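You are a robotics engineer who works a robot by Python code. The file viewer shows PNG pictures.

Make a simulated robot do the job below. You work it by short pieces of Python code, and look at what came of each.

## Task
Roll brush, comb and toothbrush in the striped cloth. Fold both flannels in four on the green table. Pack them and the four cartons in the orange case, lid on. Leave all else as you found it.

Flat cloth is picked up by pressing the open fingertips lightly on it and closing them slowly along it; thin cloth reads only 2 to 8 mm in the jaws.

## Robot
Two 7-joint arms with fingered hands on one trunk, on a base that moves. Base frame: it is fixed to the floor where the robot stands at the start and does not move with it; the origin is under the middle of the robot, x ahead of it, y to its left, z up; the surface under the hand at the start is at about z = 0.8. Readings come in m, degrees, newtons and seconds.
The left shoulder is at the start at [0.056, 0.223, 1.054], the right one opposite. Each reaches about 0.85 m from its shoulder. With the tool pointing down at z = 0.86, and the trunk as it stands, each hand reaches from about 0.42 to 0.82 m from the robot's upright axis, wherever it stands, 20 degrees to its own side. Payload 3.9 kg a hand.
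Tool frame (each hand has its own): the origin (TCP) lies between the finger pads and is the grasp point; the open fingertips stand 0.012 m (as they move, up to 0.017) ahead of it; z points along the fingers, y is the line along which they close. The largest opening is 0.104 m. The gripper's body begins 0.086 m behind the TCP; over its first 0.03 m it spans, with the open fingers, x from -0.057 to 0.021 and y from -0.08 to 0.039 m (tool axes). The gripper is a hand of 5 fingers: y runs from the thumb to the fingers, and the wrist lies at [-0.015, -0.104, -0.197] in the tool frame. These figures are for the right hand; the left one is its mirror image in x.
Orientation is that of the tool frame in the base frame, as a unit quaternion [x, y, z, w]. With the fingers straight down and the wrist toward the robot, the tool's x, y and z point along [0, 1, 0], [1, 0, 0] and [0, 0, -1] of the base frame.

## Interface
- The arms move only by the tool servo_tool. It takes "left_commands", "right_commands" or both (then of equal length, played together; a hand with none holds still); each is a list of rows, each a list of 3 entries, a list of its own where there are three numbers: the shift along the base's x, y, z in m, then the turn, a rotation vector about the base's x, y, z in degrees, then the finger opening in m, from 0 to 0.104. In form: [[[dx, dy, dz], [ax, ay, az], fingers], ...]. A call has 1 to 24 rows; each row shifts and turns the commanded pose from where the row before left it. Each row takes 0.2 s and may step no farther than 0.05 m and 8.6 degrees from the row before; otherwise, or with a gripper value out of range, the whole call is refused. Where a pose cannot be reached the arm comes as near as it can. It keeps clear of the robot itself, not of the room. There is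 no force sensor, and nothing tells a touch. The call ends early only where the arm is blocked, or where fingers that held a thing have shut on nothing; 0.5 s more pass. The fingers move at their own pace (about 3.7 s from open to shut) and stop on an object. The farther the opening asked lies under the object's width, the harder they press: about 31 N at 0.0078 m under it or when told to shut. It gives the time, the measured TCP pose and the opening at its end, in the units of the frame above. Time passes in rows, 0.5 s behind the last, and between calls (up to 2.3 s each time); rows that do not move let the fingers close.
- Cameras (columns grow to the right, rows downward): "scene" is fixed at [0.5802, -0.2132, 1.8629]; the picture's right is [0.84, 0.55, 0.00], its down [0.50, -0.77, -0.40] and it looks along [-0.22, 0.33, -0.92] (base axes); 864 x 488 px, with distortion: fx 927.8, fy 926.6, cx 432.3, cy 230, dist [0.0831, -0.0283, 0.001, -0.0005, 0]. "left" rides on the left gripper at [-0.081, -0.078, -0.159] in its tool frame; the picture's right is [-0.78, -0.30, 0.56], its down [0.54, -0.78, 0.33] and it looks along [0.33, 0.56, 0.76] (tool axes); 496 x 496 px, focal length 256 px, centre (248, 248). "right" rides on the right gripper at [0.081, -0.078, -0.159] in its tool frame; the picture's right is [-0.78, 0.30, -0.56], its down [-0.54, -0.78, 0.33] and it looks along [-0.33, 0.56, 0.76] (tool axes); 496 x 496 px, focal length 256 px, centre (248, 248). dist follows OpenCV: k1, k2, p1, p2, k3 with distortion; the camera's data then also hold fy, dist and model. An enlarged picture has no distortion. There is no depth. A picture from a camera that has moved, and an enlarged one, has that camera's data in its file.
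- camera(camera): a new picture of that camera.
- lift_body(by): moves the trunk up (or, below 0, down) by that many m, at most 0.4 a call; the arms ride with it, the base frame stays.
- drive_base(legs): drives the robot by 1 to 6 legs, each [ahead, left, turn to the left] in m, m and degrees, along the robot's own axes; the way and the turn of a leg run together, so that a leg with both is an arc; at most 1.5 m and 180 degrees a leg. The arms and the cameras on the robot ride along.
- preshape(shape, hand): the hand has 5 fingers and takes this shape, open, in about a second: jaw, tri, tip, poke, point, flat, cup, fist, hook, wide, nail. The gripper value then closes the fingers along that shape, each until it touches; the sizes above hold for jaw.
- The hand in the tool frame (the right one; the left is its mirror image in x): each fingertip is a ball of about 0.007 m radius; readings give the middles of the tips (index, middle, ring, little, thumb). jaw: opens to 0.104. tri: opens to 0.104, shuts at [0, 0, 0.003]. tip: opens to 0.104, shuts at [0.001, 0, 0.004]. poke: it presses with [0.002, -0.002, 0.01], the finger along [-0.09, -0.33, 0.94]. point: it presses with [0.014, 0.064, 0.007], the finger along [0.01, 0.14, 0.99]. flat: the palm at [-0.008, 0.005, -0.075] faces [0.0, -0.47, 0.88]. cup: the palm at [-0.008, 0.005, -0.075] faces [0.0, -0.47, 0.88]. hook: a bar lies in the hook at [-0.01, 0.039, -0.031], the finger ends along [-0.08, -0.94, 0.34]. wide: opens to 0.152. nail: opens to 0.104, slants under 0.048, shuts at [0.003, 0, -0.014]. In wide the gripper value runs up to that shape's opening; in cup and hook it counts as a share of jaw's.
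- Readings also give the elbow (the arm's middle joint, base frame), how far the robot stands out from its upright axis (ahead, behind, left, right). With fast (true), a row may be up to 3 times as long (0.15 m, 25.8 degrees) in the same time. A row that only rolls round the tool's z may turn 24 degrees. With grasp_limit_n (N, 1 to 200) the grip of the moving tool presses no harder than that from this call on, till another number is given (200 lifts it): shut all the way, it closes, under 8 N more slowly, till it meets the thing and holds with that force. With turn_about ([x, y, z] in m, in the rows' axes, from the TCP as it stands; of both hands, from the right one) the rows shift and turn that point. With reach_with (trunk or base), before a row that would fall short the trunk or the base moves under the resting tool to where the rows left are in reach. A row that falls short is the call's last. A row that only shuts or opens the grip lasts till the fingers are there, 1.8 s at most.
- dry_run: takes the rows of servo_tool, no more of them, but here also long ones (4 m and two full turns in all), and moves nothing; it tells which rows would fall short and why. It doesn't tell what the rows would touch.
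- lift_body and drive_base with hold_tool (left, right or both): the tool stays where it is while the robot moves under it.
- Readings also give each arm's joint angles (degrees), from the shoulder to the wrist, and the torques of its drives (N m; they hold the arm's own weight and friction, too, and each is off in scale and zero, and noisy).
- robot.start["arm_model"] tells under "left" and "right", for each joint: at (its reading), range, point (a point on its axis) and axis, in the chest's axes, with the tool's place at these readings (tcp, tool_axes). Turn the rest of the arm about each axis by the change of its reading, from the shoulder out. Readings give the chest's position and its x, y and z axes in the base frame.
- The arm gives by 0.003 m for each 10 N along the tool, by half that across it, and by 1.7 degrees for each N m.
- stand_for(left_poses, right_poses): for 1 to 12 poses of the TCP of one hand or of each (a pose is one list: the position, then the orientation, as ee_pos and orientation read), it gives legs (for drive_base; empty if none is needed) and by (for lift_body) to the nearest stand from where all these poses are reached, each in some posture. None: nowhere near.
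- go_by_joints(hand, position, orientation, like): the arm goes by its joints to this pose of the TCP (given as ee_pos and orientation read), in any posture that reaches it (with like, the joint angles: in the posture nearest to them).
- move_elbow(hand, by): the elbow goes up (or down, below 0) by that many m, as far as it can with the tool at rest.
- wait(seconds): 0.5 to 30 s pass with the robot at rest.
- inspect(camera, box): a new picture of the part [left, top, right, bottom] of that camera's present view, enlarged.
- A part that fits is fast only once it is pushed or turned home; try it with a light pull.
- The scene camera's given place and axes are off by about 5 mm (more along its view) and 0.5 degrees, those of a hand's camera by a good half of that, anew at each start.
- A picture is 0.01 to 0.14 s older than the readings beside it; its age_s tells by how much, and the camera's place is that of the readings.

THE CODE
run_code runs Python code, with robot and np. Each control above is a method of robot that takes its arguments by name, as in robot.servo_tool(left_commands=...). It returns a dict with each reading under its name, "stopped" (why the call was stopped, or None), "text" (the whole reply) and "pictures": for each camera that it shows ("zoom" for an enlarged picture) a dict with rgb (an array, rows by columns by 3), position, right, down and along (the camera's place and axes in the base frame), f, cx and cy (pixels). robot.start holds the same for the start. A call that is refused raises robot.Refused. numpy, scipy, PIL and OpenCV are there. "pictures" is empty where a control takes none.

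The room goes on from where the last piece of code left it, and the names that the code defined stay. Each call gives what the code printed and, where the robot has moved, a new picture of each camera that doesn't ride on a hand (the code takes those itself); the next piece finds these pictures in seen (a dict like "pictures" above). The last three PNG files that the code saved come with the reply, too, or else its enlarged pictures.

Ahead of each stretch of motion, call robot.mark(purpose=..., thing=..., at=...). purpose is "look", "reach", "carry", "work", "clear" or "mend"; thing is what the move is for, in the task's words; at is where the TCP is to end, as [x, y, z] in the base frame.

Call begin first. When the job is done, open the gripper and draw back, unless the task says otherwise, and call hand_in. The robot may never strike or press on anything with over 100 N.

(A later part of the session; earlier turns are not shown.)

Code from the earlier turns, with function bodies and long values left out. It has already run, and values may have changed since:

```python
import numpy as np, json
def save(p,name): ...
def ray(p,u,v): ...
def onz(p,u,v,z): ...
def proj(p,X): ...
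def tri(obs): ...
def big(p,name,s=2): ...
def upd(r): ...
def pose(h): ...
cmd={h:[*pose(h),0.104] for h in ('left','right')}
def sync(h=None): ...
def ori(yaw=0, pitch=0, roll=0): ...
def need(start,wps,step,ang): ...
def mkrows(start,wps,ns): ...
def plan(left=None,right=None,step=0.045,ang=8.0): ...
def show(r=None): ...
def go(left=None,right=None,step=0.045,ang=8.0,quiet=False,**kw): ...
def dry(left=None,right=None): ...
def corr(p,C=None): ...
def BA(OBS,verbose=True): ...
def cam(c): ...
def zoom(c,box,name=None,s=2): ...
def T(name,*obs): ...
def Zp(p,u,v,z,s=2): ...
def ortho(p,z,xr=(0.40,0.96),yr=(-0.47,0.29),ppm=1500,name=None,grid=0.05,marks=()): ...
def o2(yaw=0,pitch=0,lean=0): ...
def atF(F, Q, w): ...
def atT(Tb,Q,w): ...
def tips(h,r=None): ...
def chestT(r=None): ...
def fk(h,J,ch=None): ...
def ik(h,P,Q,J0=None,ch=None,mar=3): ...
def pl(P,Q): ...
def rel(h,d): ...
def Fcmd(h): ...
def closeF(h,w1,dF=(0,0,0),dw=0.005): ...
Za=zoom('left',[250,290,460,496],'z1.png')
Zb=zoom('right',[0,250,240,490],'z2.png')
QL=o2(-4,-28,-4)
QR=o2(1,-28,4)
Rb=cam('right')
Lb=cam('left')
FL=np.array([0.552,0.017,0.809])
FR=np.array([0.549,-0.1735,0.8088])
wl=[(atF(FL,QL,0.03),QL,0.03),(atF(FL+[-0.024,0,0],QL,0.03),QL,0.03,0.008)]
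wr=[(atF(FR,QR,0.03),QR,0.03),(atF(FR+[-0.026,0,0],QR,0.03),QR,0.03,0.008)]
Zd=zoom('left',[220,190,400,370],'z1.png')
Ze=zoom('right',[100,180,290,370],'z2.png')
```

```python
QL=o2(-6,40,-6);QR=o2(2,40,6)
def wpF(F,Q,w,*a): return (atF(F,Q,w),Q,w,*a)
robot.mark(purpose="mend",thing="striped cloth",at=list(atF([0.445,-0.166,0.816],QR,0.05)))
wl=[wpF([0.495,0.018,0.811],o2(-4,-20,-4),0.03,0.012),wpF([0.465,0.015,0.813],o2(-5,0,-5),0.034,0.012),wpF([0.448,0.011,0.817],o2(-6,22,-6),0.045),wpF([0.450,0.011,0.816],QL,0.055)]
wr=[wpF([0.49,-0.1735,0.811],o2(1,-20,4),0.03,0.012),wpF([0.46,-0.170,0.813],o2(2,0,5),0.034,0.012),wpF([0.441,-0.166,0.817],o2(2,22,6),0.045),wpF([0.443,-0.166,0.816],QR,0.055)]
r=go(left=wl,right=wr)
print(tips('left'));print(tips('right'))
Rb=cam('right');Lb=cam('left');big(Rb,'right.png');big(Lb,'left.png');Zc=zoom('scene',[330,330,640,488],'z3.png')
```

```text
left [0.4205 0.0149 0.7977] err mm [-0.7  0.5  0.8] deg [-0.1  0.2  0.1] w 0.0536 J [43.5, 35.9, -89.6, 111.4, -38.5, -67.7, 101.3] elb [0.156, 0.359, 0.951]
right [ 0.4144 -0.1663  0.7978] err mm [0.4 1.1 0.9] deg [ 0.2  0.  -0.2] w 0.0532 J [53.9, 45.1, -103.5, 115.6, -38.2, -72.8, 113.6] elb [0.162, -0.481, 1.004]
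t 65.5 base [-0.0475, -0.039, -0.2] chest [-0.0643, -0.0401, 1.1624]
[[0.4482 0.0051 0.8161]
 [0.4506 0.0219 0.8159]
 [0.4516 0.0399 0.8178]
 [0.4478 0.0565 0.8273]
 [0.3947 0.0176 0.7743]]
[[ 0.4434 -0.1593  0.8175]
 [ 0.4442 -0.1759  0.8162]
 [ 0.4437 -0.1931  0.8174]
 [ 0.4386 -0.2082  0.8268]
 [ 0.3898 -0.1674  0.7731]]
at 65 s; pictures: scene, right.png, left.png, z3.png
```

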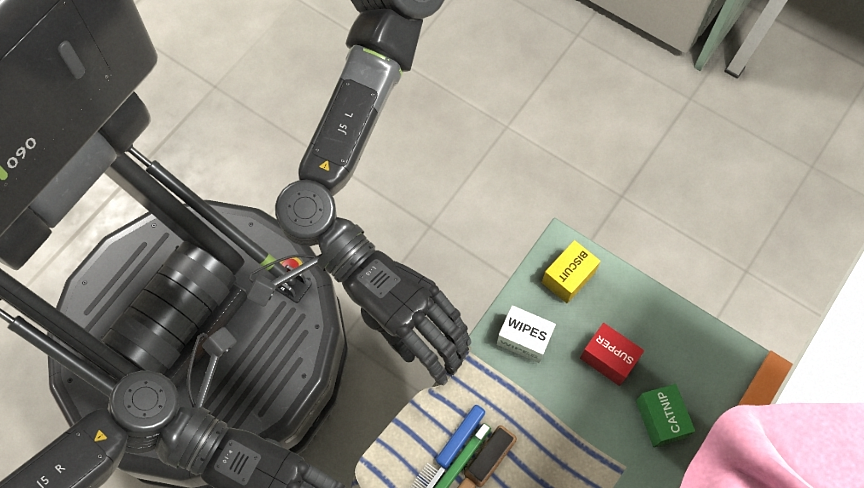

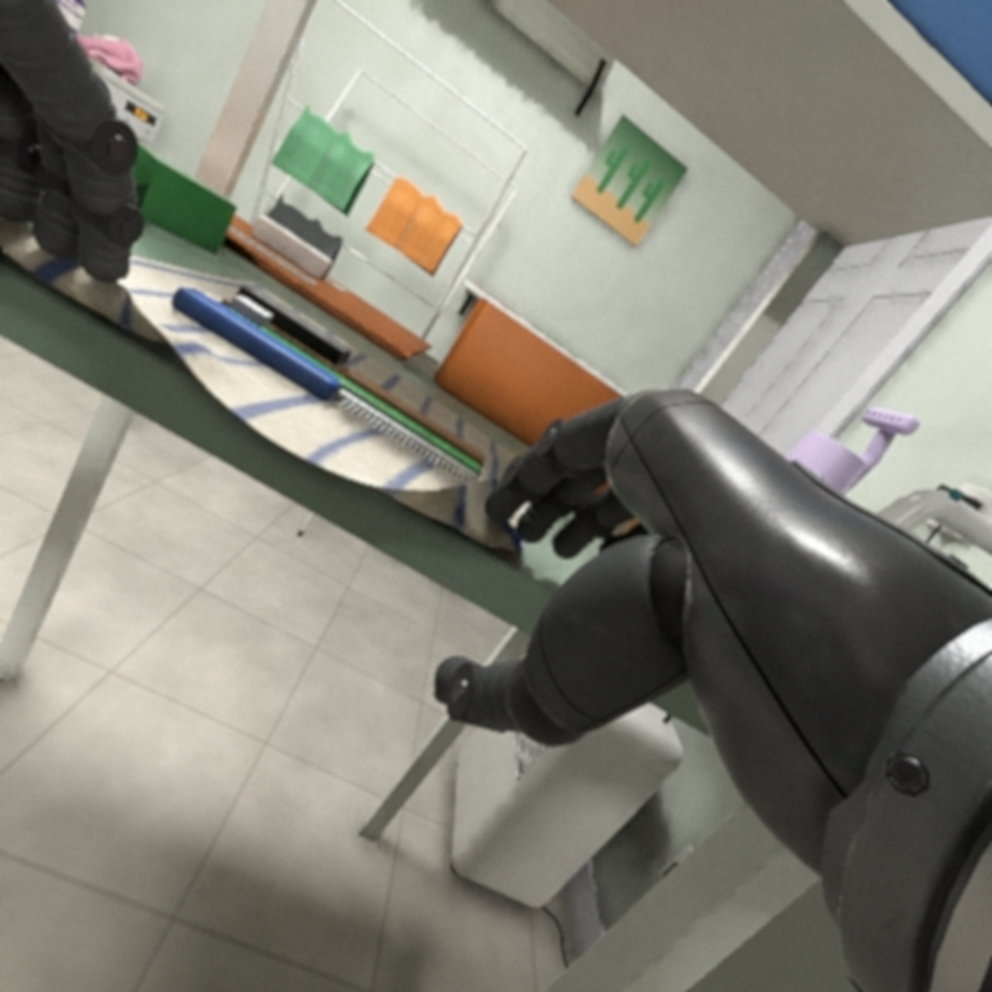

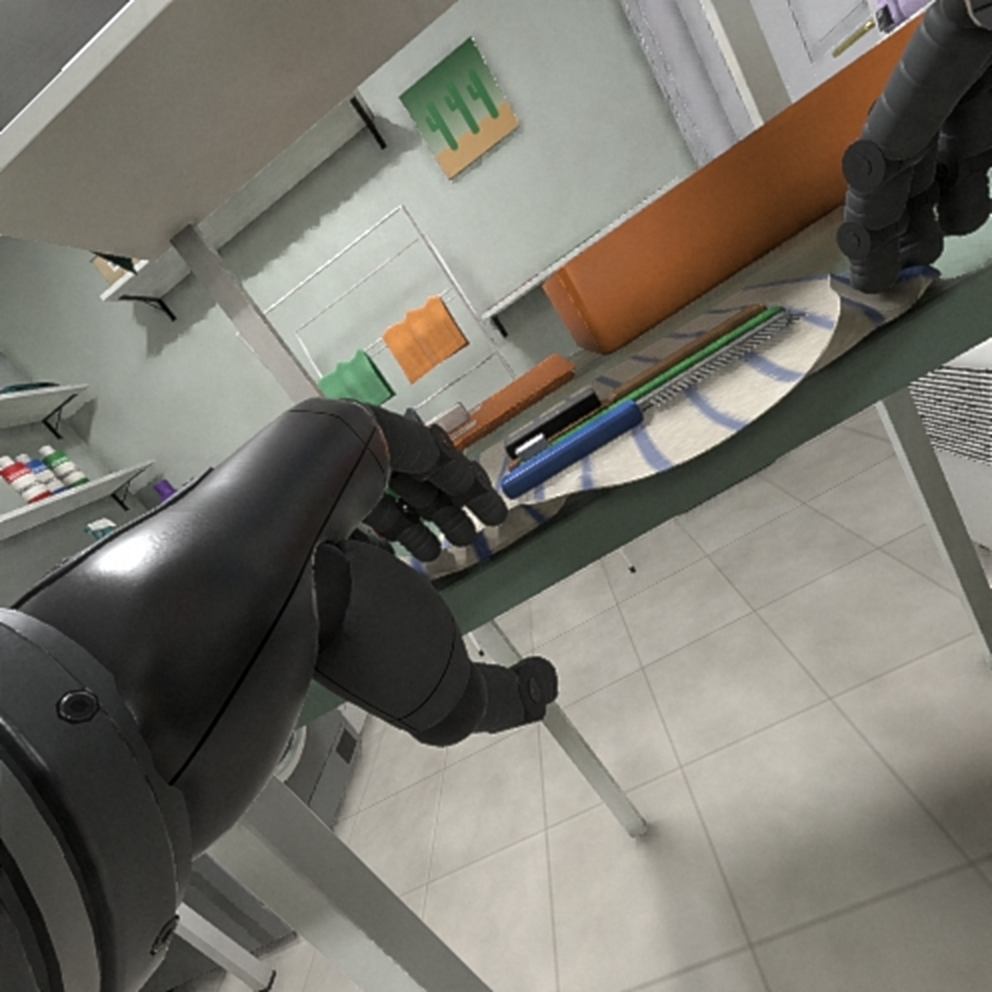

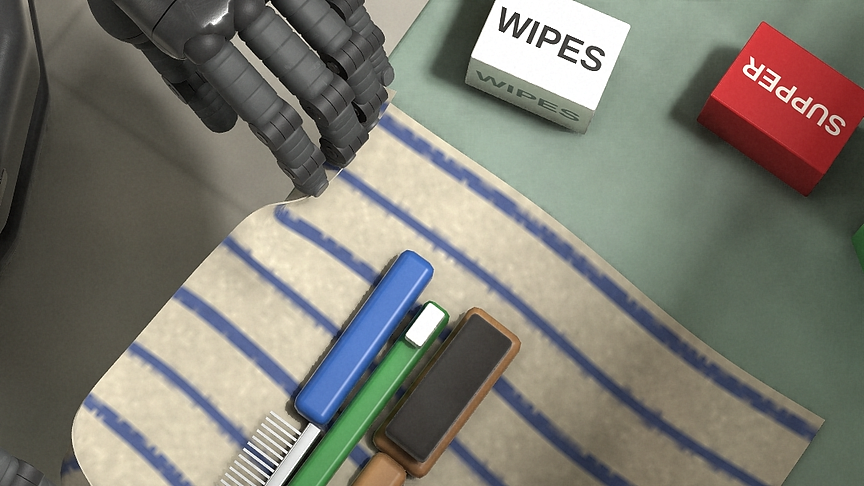

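```python
wl=[wpF([0.428,0.011,0.816],QL,0.055,0.012),wpF([0.432,0.011,0.832],QL,0.055),wpF([0.448,0.011,0.822],QL,0.055)]
wr=[wpF([0.421,-0.166,0.816],QR,0.055,0.012),wpF([0.425,-0.166,0.832],QR,0.055),wpF([0.441,-0.166,0.822],QR,0.055)]
r=go(left=wl,right=wr)
Rb=cam('right');Lb=cam('left');big(Lb,'left.png');Zc=zoom('scene',[330,330,640,488],'z3.png')
ortho(Zc,0.806,(0.40,0.70),(-0.16,0.10),3000,'o1.png',0.02);
```

```text
left [0.4192 0.015  0.8038] err mm [-0.   0.6  0.9] deg [-0.1  0.2  0.1] w 0.0536 J [42.9, 36.2, -88.4, 112.5, -38.1, -67.7, 99.9] elb [0.154, 0.36, 0.951]
right [ 0.4119 -0.1667  0.8044] err mm [-0.1  0.7  1.5] deg [ 0.2 -0.  -0.1] w 0.0532 J [54.2, 45.6, -103.4, 116.9, -37.7, -73.1, 112.8] elb [0.162, -0.484, 1.006]
t 67.0 base [-0.0475, -0.039, -0.2] chest [-0.0648, -0.0401, 1.1629]
at 67 s; pictures: scene, left.png, z3.png, o1.png
```

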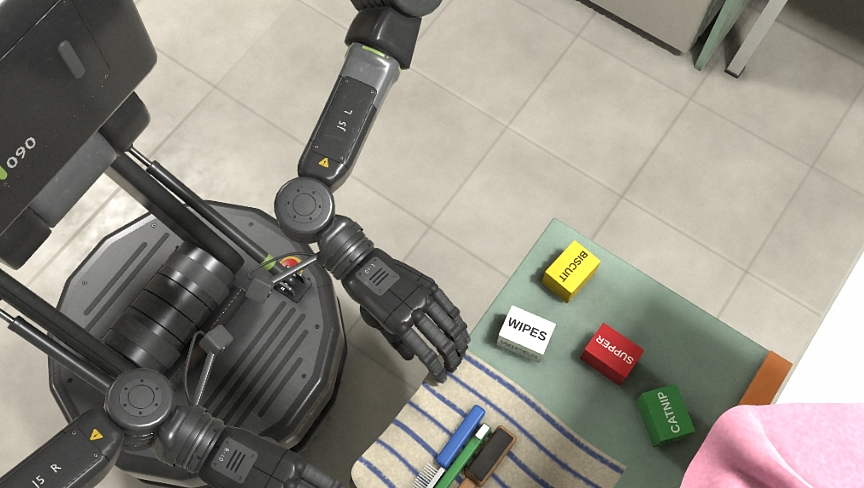

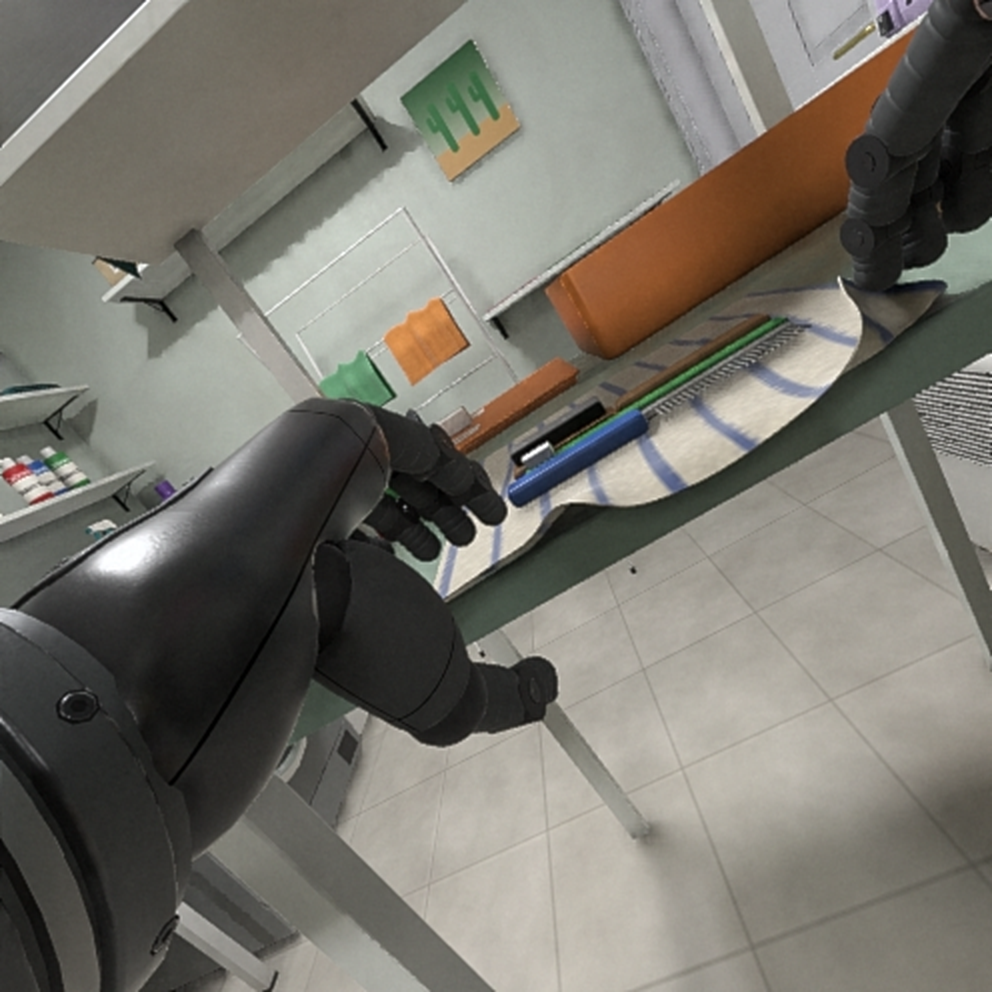

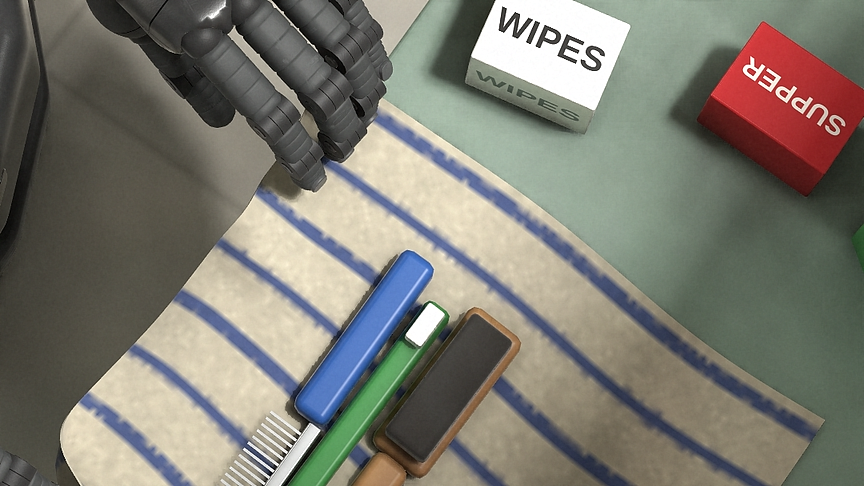

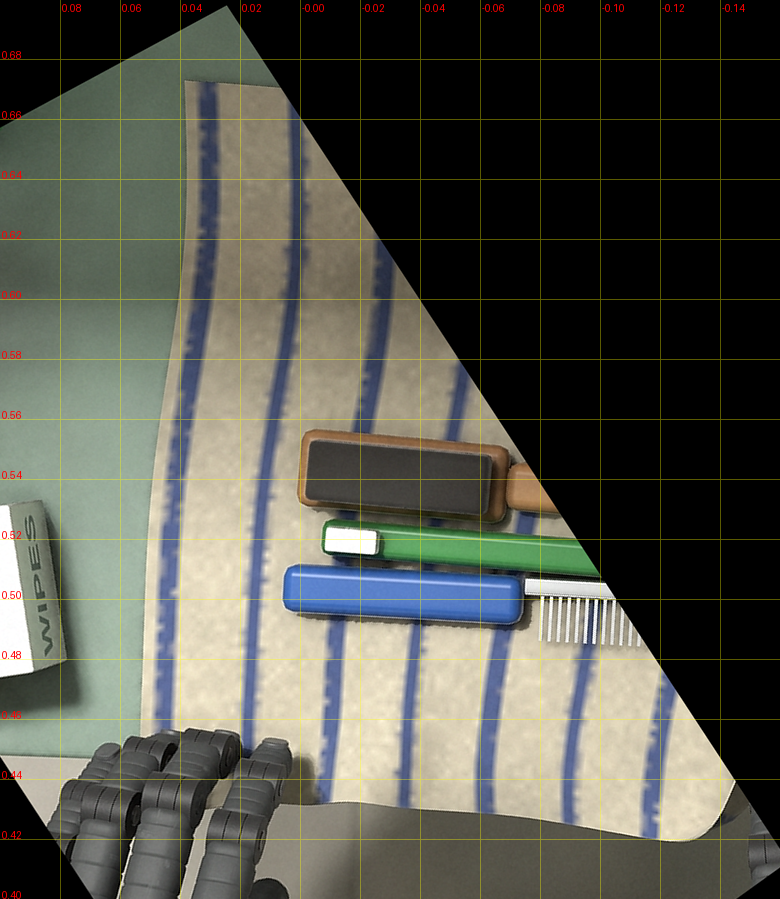

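```python
Zd=zoom('left',[390,100,496,206],'z1.png');Ze=zoom('right',[190,200,310,320],'z2.png');print(tips('right'))
```

```text
[[ 0.4408 -0.1596  0.8241]
 [ 0.4417 -0.1763  0.8228]
 [ 0.4413 -0.1935  0.824 ]
 [ 0.4362 -0.2086  0.8334]
 [ 0.3873 -0.1679  0.7797]]
at 67 s; pictures: z1.png, z2.png
```

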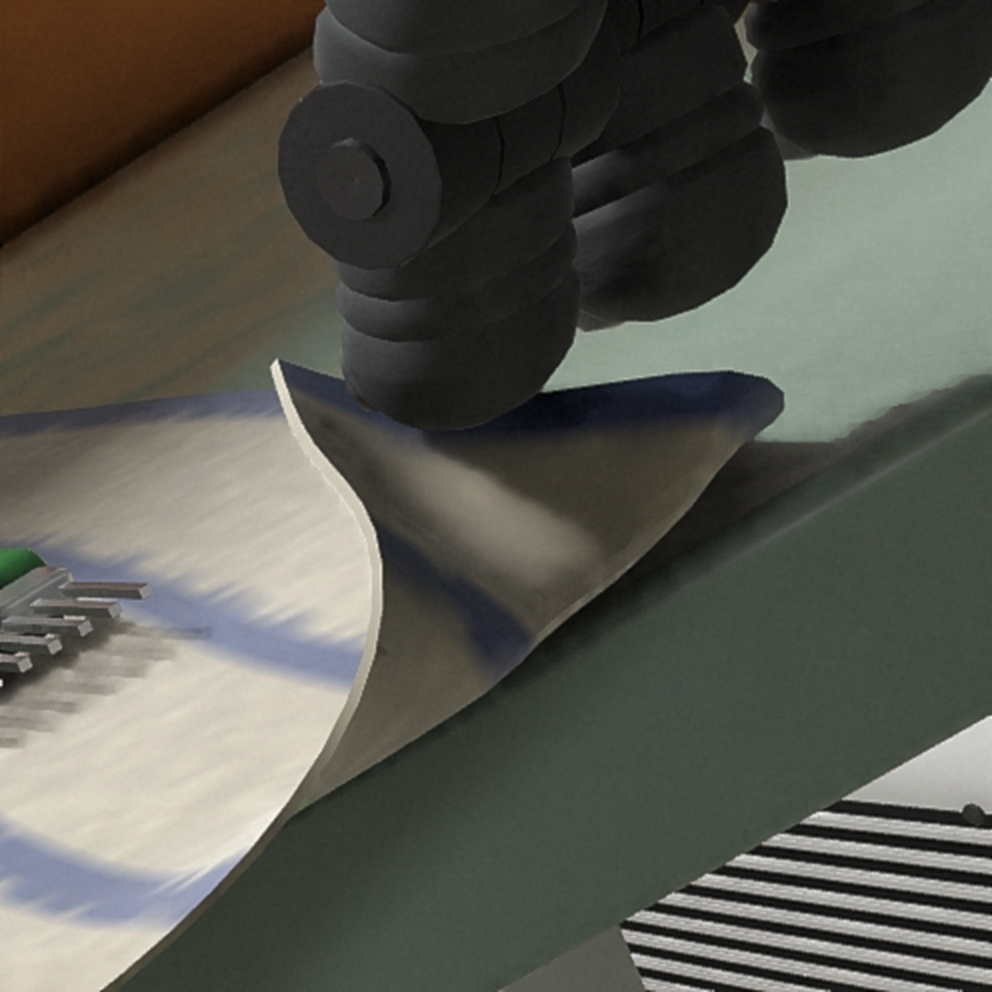

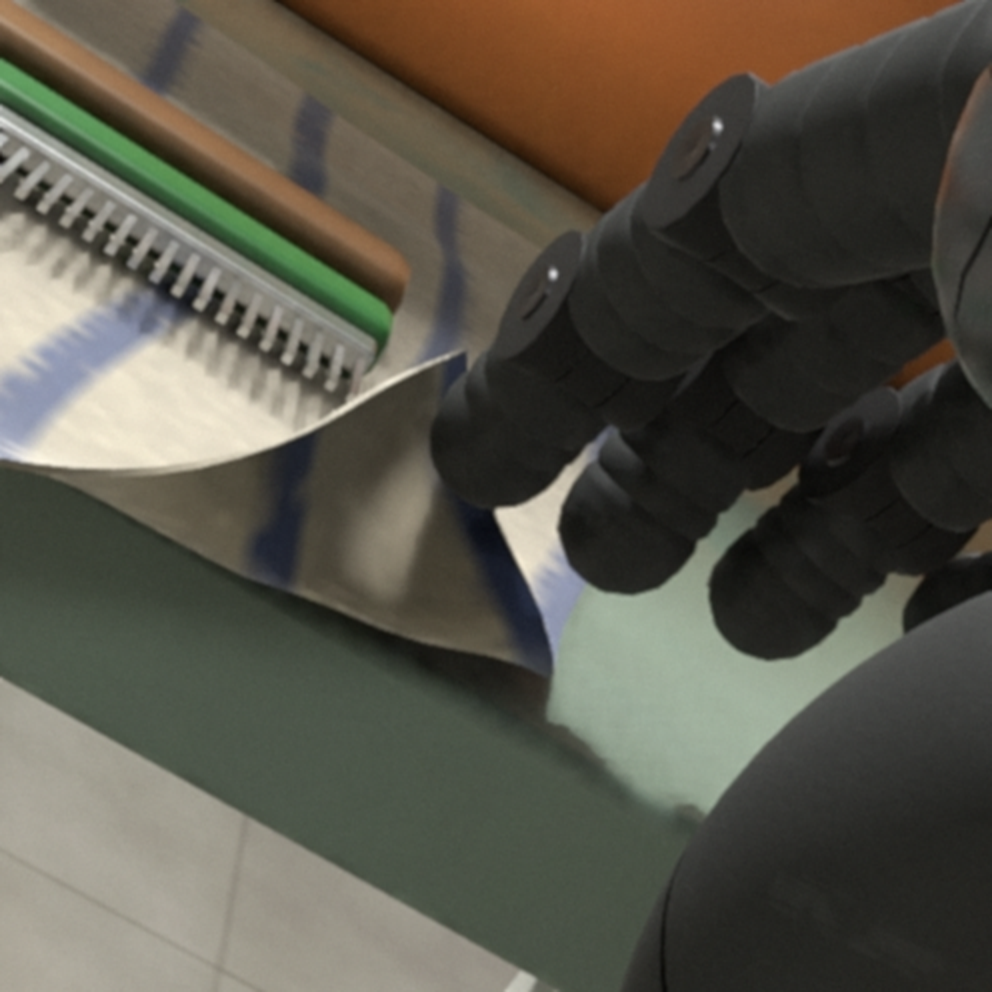

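```python
wr=[wpF([0.442,-0.169,0.843],QR,0.06),wpF([0.468,-0.170,0.843],QR,0.062),wpF([0.474,-0.170,0.826],QR,0.064),wpF([0.470,-0.169,0.810],QR,0.064),wpF([0.443,-0.166,0.8085],QR,0.064,0.01)]
pL=cmd['left'][0].copy()
wl=[(pL,None,None),(pL,None,None),(pL,None,None),(pL,None,None),wpF([0.452,0.011,0.8085],QL,0.055)]
r=go(left=wl,right=wr)
print(tips('left'));print(tips('right'))
Lb=cam('left');big(Lb,'left.png');Rb=cam('right');big(Rb,'right.png')
```

```text
left [0.4229 0.0144 0.7899] err mm [-0.3 -0.   0.5] deg [-0.1  0.2  0.1] w 0.0536 J [42.8, 35.4, -89.3, 109.7, -39.4, -66.8, 102.0] elb [0.155, 0.357, 0.948]
right [ 0.4106 -0.1671  0.7875] err mm [-0.   0.4  1. ] deg [ 0.2  0.2 -0.2] w 0.0636 J [52.5, 44.7, -103.8, 114.4, -39.8, -72.7, 114.6] elb [0.16, -0.48, 0.998]
t 69.0 base [-0.0475, -0.039, -0.2] chest [-0.0644, -0.0401, 1.1624]
[[0.4506 0.0046 0.8083]
 [0.453  0.0214 0.8081]
 [0.454  0.0394 0.81  ]
 [0.4502 0.056  0.8195]
 [0.3971 0.0171 0.7665]]
[[ 0.4418 -0.1595  0.8094]
 [ 0.4432 -0.1769  0.8078]
 [ 0.444  -0.1945  0.8107]
 [ 0.4389 -0.2102  0.8192]
 [ 0.3814 -0.1674  0.7599]]
at 69 s; pictures: scene, left.png, right.png
```

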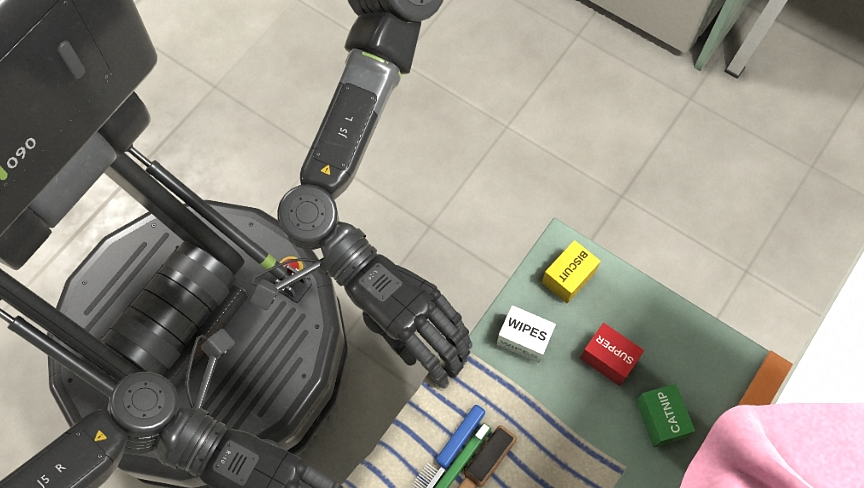

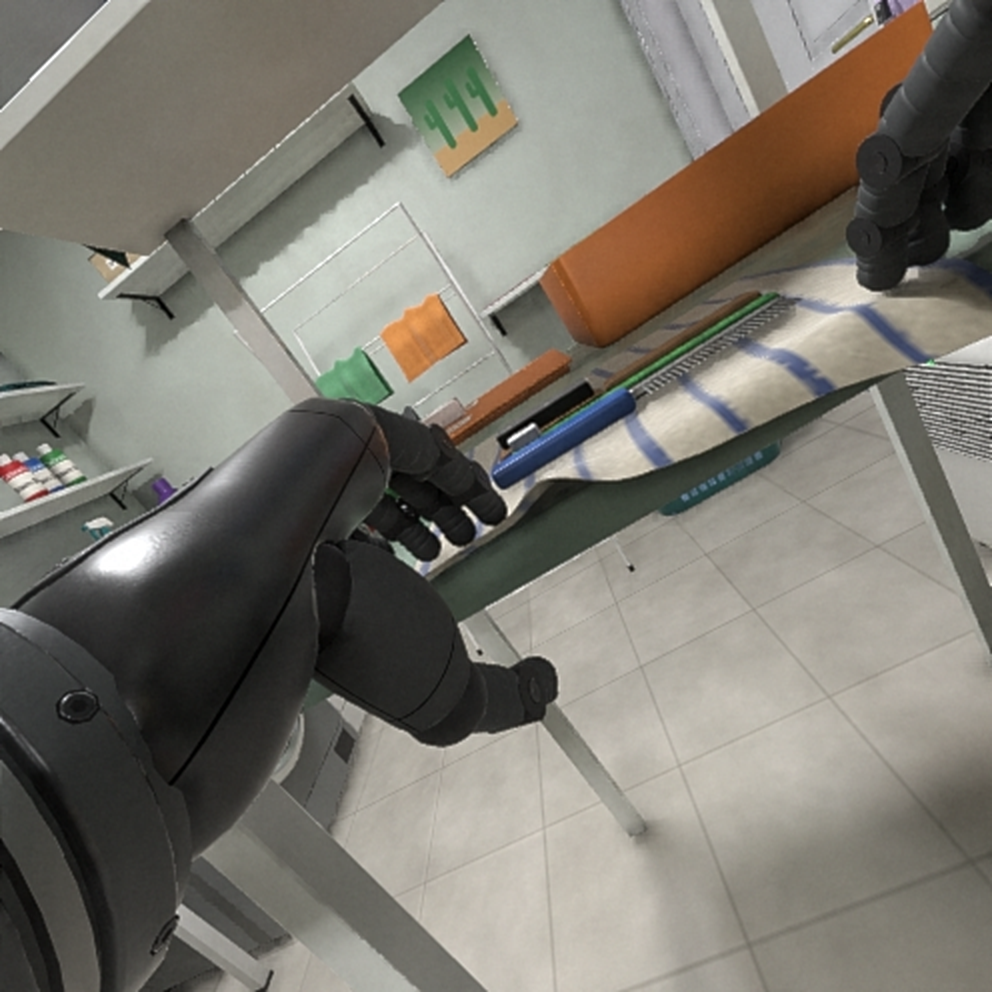

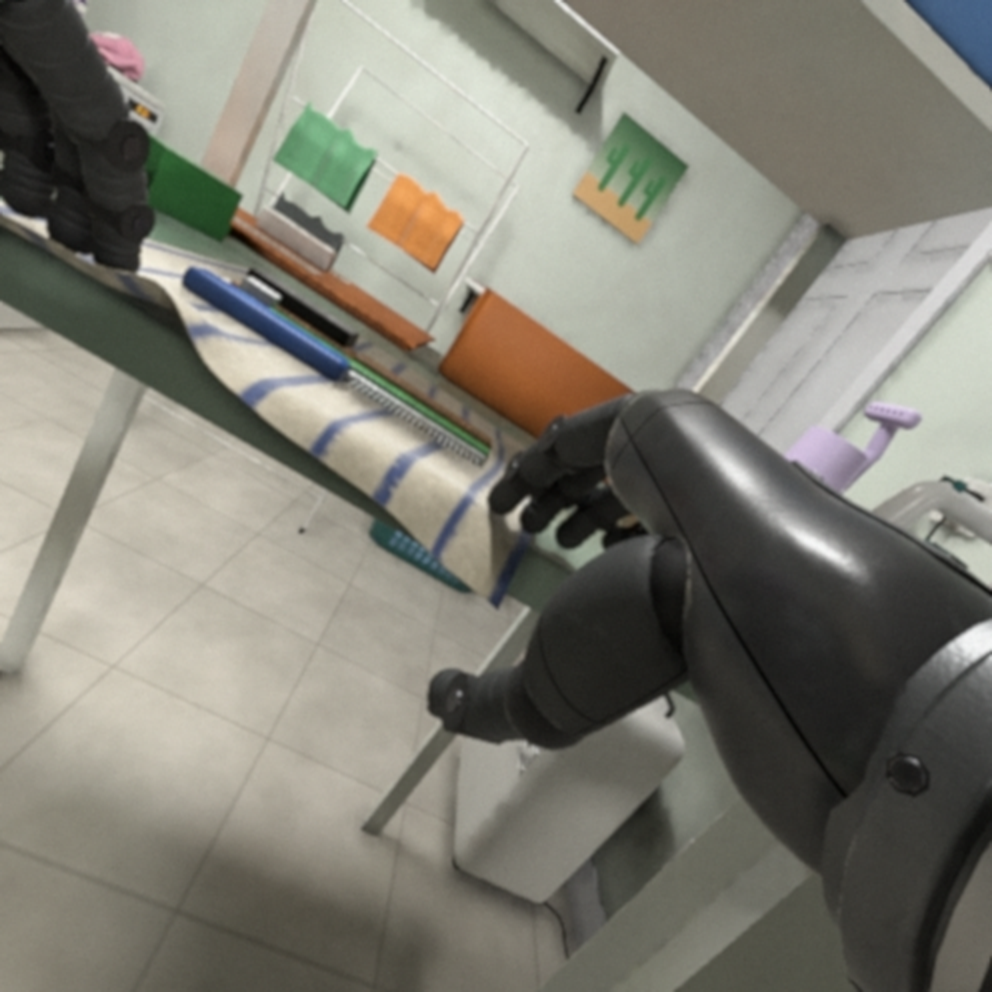

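```python
T('s7',(Lb,925,360,2),(Rb,437,553,2));T('s6',(Lb,828,392,2),(Rb,381,500,2));T('s5',(Lb,744,430,2),(Rb,318,453,2));T('s4',(Lb,665,464,2),(Rb,248,402,2))
Zc=zoom('scene',[330,330,640,488],'z3.png')
ortho(Zc,0.801,(0.40,0.70),(-0.16,0.10),3000,'o1.png',0.02);
```

```text
s7 [ 0.4184 -0.1456  0.7854] [[0.3, 0.5], [0.3, -0.4]]
s6 [ 0.4235 -0.1177  0.7909] [[0.3, 0.6], [0.4, -0.5]]
s5 [ 0.4277 -0.0897  0.7931] [[0.4, 0.7], [0.4, -0.6]]
s4 [ 0.4287 -0.0606  0.7967] [[0.7, 1.2], [0.9, -1.2]]
at 69 s; pictures: z3.png, o1.png
```

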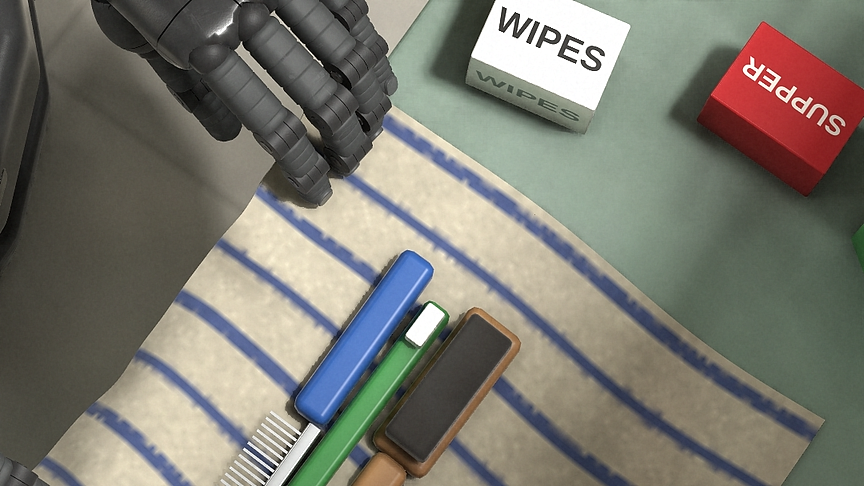

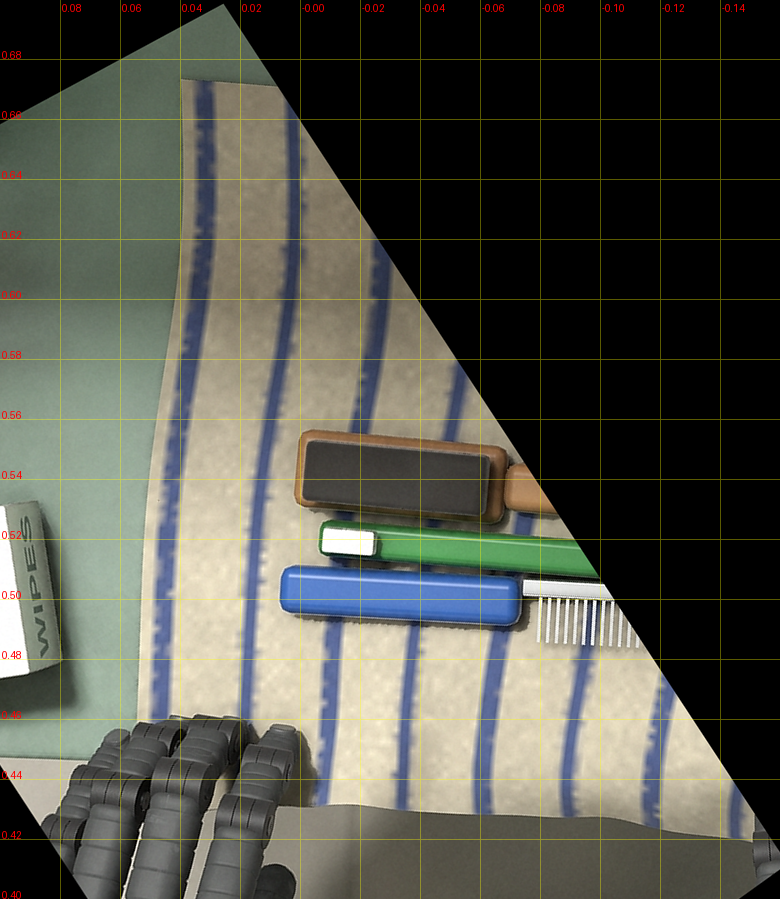

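```python
QL=o2(-10,40,-8);QR=o2(6,55,8)
def wpT(Tb,Q,w,*a): return (atT(Tb,Q,w),Q,w,*a)
s55=np.sin(np.radians(55))
wr=[wpF([0.447,-0.160,0.815],o2(4,48,7),0.056,None,2),wpF([0.457,-0.153,0.813],QR,0.046,None,2)]
wl=[wpF([0.451,0.007,0.812],o2(-8,40,-7),0.05,None,2),wpF([0.451,0.003,0.812],QL,0.045,None,2)]
for w,wL in zip(np.linspace(0.041,0.005,8),np.linspace(0.04,0.005,8)):
    s=w+0.014
    wr.append(wpT([0.424,-0.156,0.8125-s*s55],QR,w)); wl.append(wpF([0.450,0.003,0.8105],QL,wL))
robot.mark(purpose="mend",thing="striped cloth",at=list(wr[-1][0]))
r=go(left=wl+[(None,None,0.0)],right=wr+[(None,None,0.0)],grasp_limit_n=15)
print(tips('left'));print(tips('right'))
Lb=cam('left');big(Lb,'left.png');Rb=cam('right');big(Rb,'right.png')
```

```text
left [0.4402 0.0057 0.8103] err mm [-0.2  0.4  2.9] deg [ 0.1 -0.5  0.4] w 0.0 J [46.2, 37.0, -88.1, 109.7, -36.8, -59.2, 101.9] elb [0.164, 0.364, 0.963]
right [ 0.4264 -0.1555  0.8088] err mm [-0.6  0.6  2.4] deg [ 0.2 -0.2  0.2] w 0.0 J [50.7, 43.5, -105.2, 107.0, -60.6, -71.9, 125.2] elb [0.157, -0.475, 0.989]
t 73.3 base [-0.0475, -0.039, -0.2] chest [-0.0649, -0.0401, 1.1625]
[[ 0.4444 -0.0006  0.8098]
 [ 0.449   0.0152  0.8088]
 [ 0.4483  0.032   0.8073]
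 [ 0.4448  0.0506  0.8153]
 [ 0.4368  0.0059  0.805 ]]
[[ 0.4298 -0.1493  0.8094]
 [ 0.4361 -0.1655  0.8076]
 [ 0.4328 -0.1815  0.8064]
 [ 0.4268 -0.1992  0.8137]
 [ 0.4238 -0.1552  0.7989]]
at 74 s; pictures: scene, left.png, right.png
```

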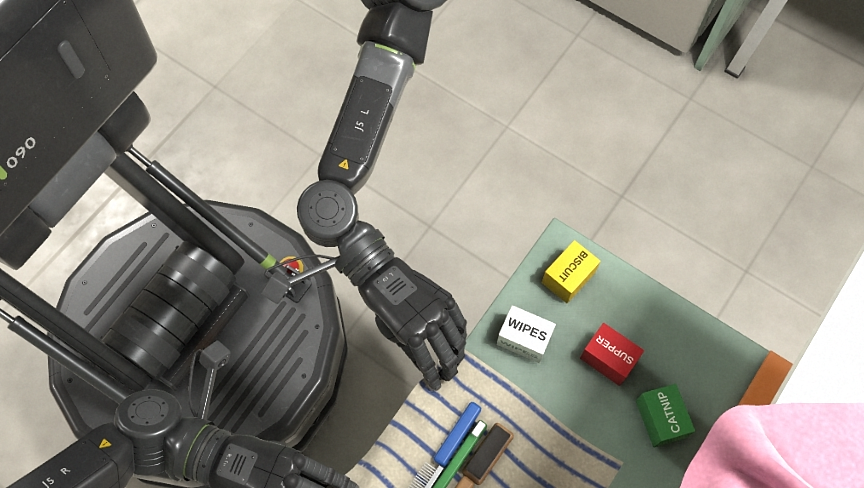

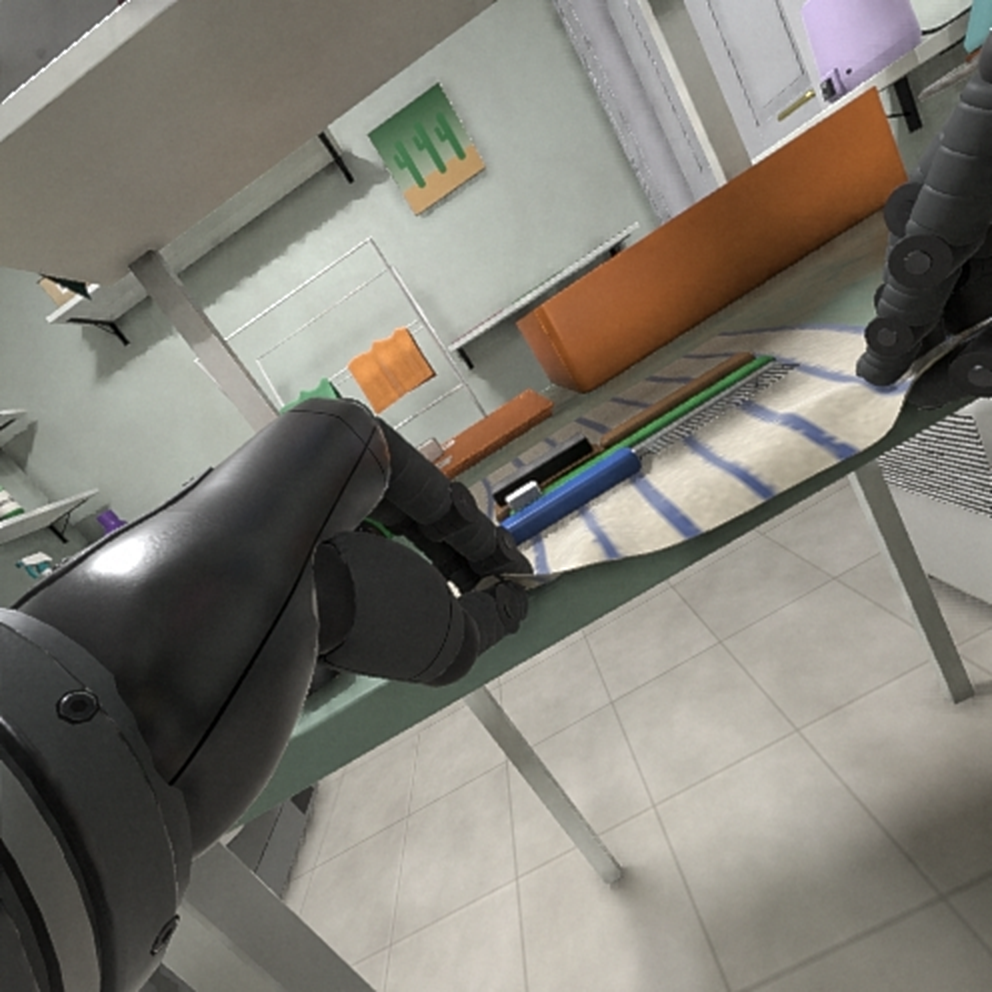

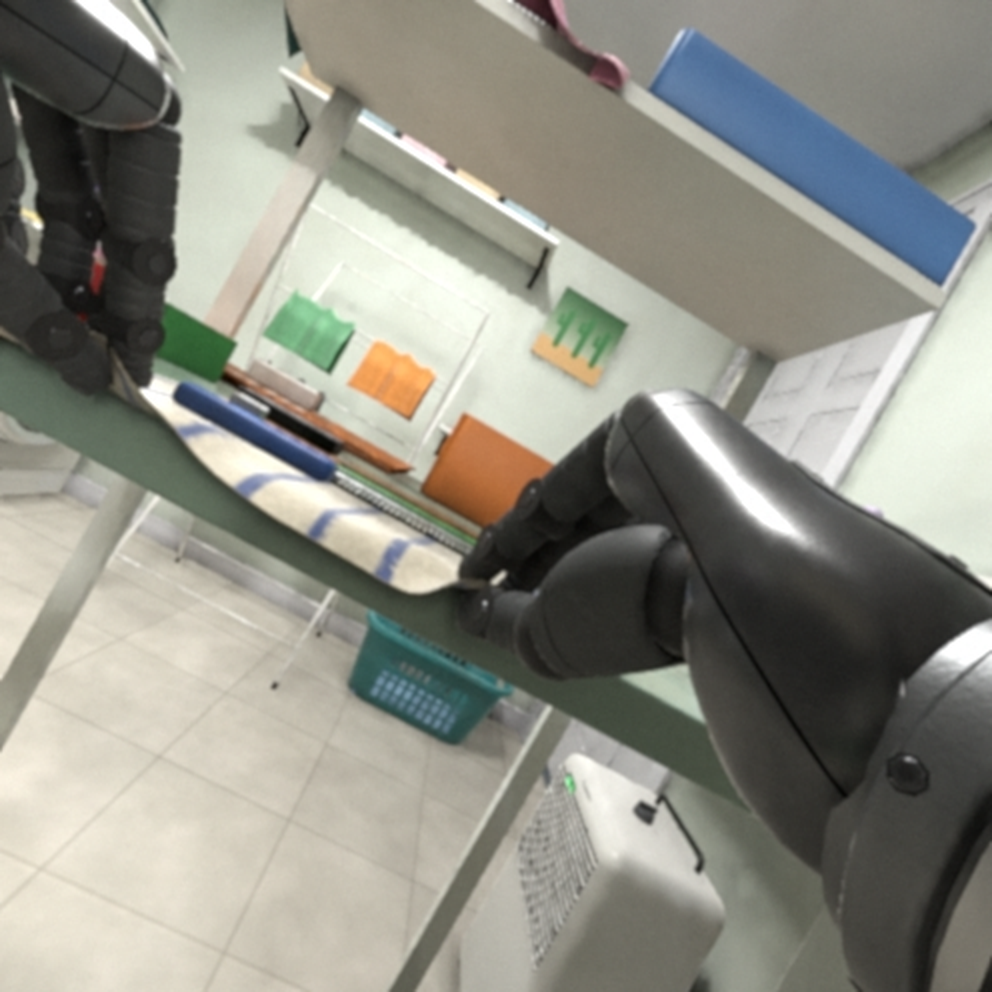

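```python
def L_(p): return o2(-10,p,-8)
def R_(p): return o2(6,p,8)
wl=[wpF([0.458,0.002,0.825],L_(26),0),wpF([0.474,0.002,0.822],L_(8),0),wpF([0.480,0.002,0.8115],L_(-2),0),wpF([0.498,0.002,0.8115],L_(-4),0,0.005)]
wr=[wpF([0.445,-0.153,0.826],R_(34),0),wpF([0.461,-0.153,0.822],R_(11),0),wpF([0.467,-0.153,0.8105],R_(-2),0),wpF([0.483,-0.153,0.8105],R_(-4),0,0.005)]
robot.mark(purpose="work",thing="striped cloth",at=[0.528,-0.153,0.833])
r=go(left=wl,right=wr,step=0.015)
print(tips('left'));print(tips('right'))
Lb=cam('left');big(Lb,'left.png');Rb=cam('right');big(Rb,'right.png')
```

```text
left [0.4916 0.0045 0.8164] err mm [0.1 0.8 0.5] deg [ 0.3 -0.2 -0.1] w 0.0 J [72.8, 28.2, -87.5, 90.8, 46.5, -59.5, 64.5] elb [0.256, 0.32, 1.059]
right [ 0.4763 -0.1539  0.8156] err mm [-0.1  0.4  0.7] deg [-0.1 -0.1 -0. ] w 0.0 J [84.7, 38.1, -105.2, 98.6, 49.0, -50.4, 75.6] elb [0.241, -0.45, 1.118]
t 77.1 base [-0.0475, -0.039, -0.2] chest [-0.0628, -0.0401, 1.162]
[[ 0.4929 -0.0029  0.813 ]
 [ 0.4958  0.0146  0.811 ]
 [ 0.496   0.031   0.8132]
 [ 0.5008  0.0486  0.8222]
 [ 0.4855  0.0052  0.8149]]
[[ 0.4797 -0.1474  0.8126]
 [ 0.478  -0.1637  0.8105]
 [ 0.4777 -0.1806  0.8126]
 [ 0.4829 -0.1969  0.8219]
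 [ 0.4708 -0.1548  0.8135]]
at 77 s; pictures: scene, left.png, right.png
```

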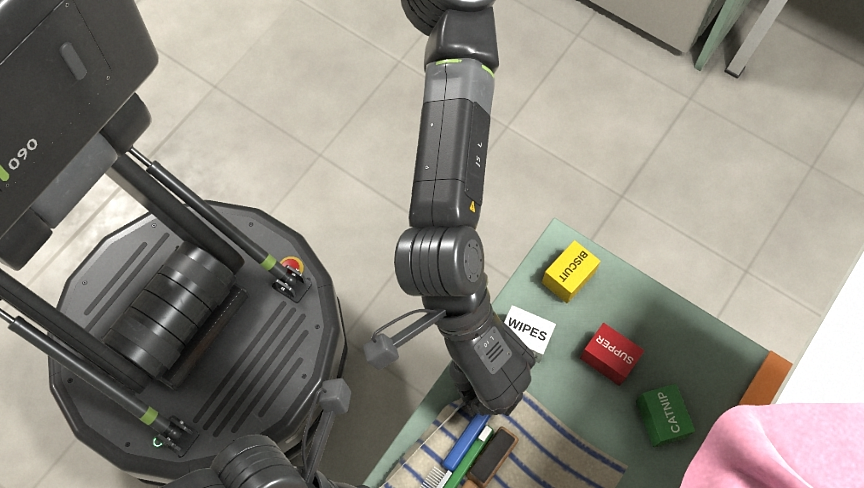

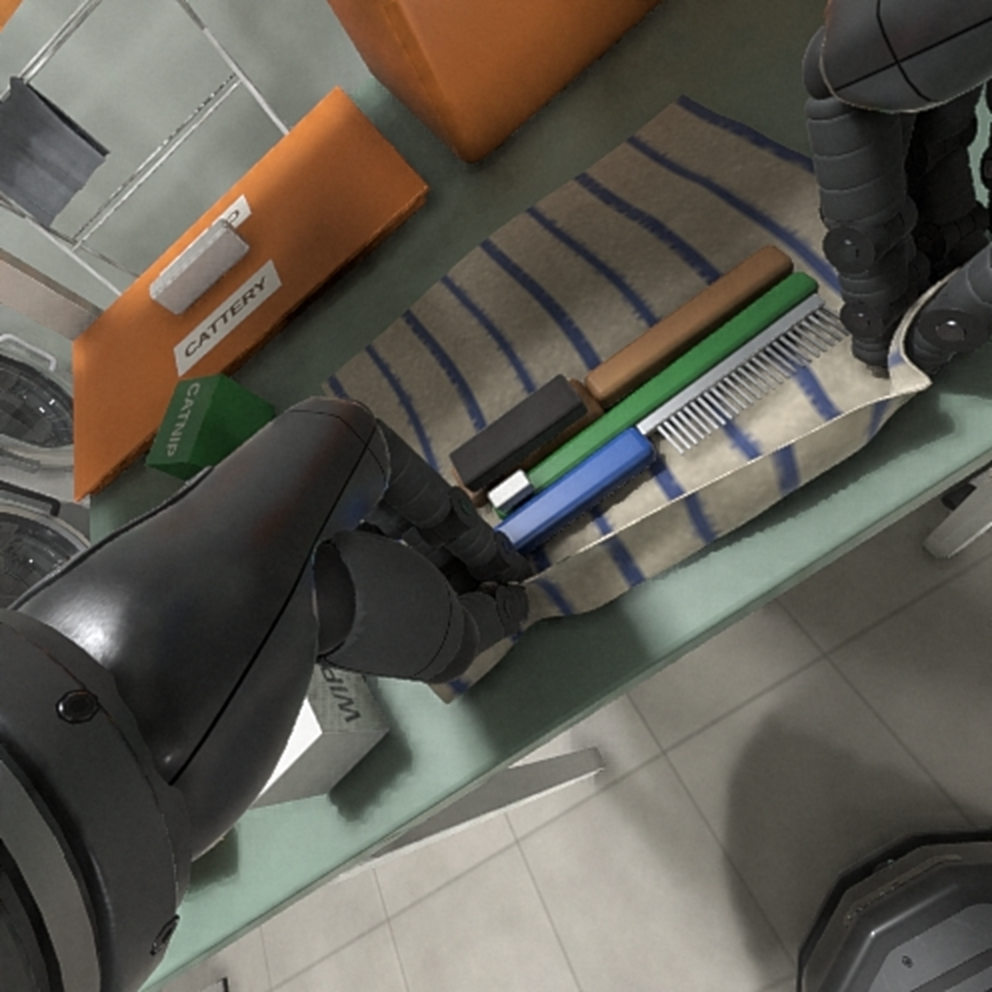

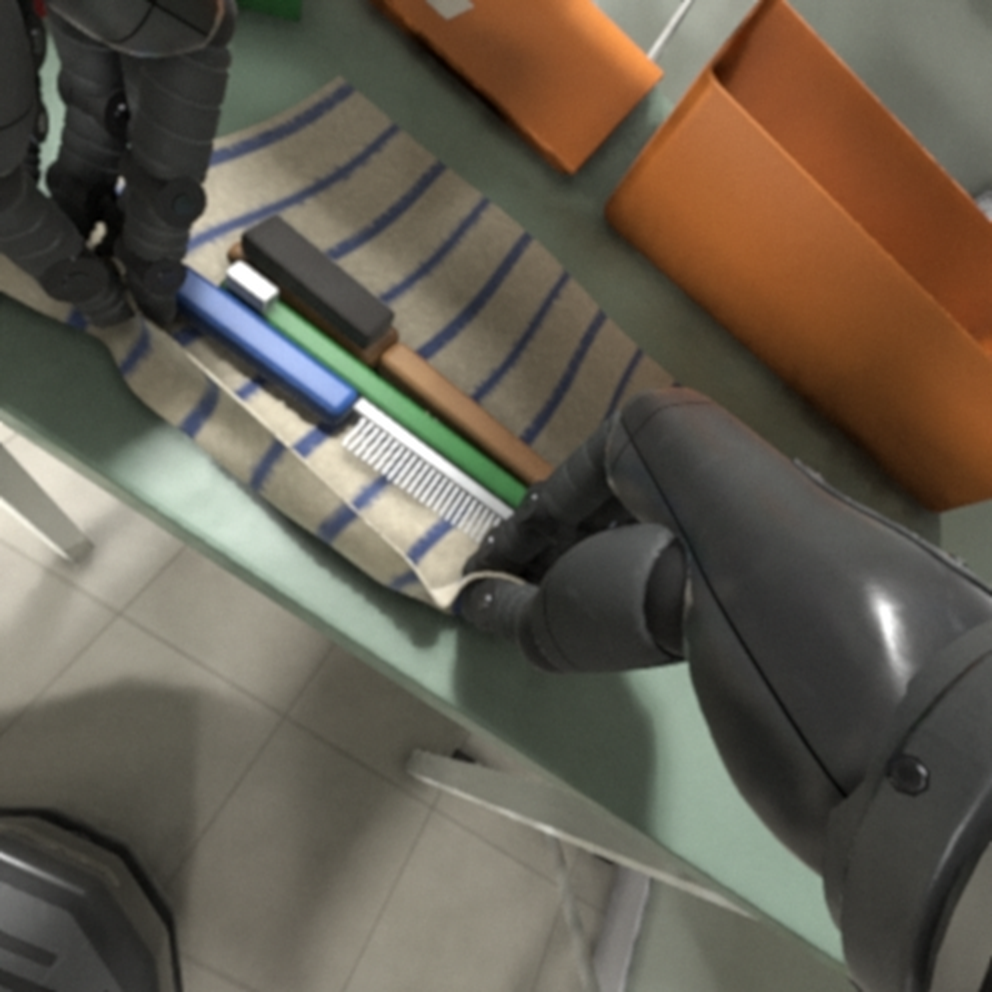

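```python
ortho(Lb,0.812,(0.42,0.70),(-0.22,0.08),3000,'o1.png',0.02);
print([Zp(Lb,u,v,0.801) for u,v in ((318,392),(486,241),(682,96))],Zp(Rb,340,77,0.801))
```

```text
[array([0.6745, 0.0446, 0.801 ]), array([ 0.6752, -0.0877,  0.801 ]), array([ 0.6568, -0.2085,  0.801 ])] [0.6768 0.0409 0.801 ]
at 77 s; pictures: o1.png
```

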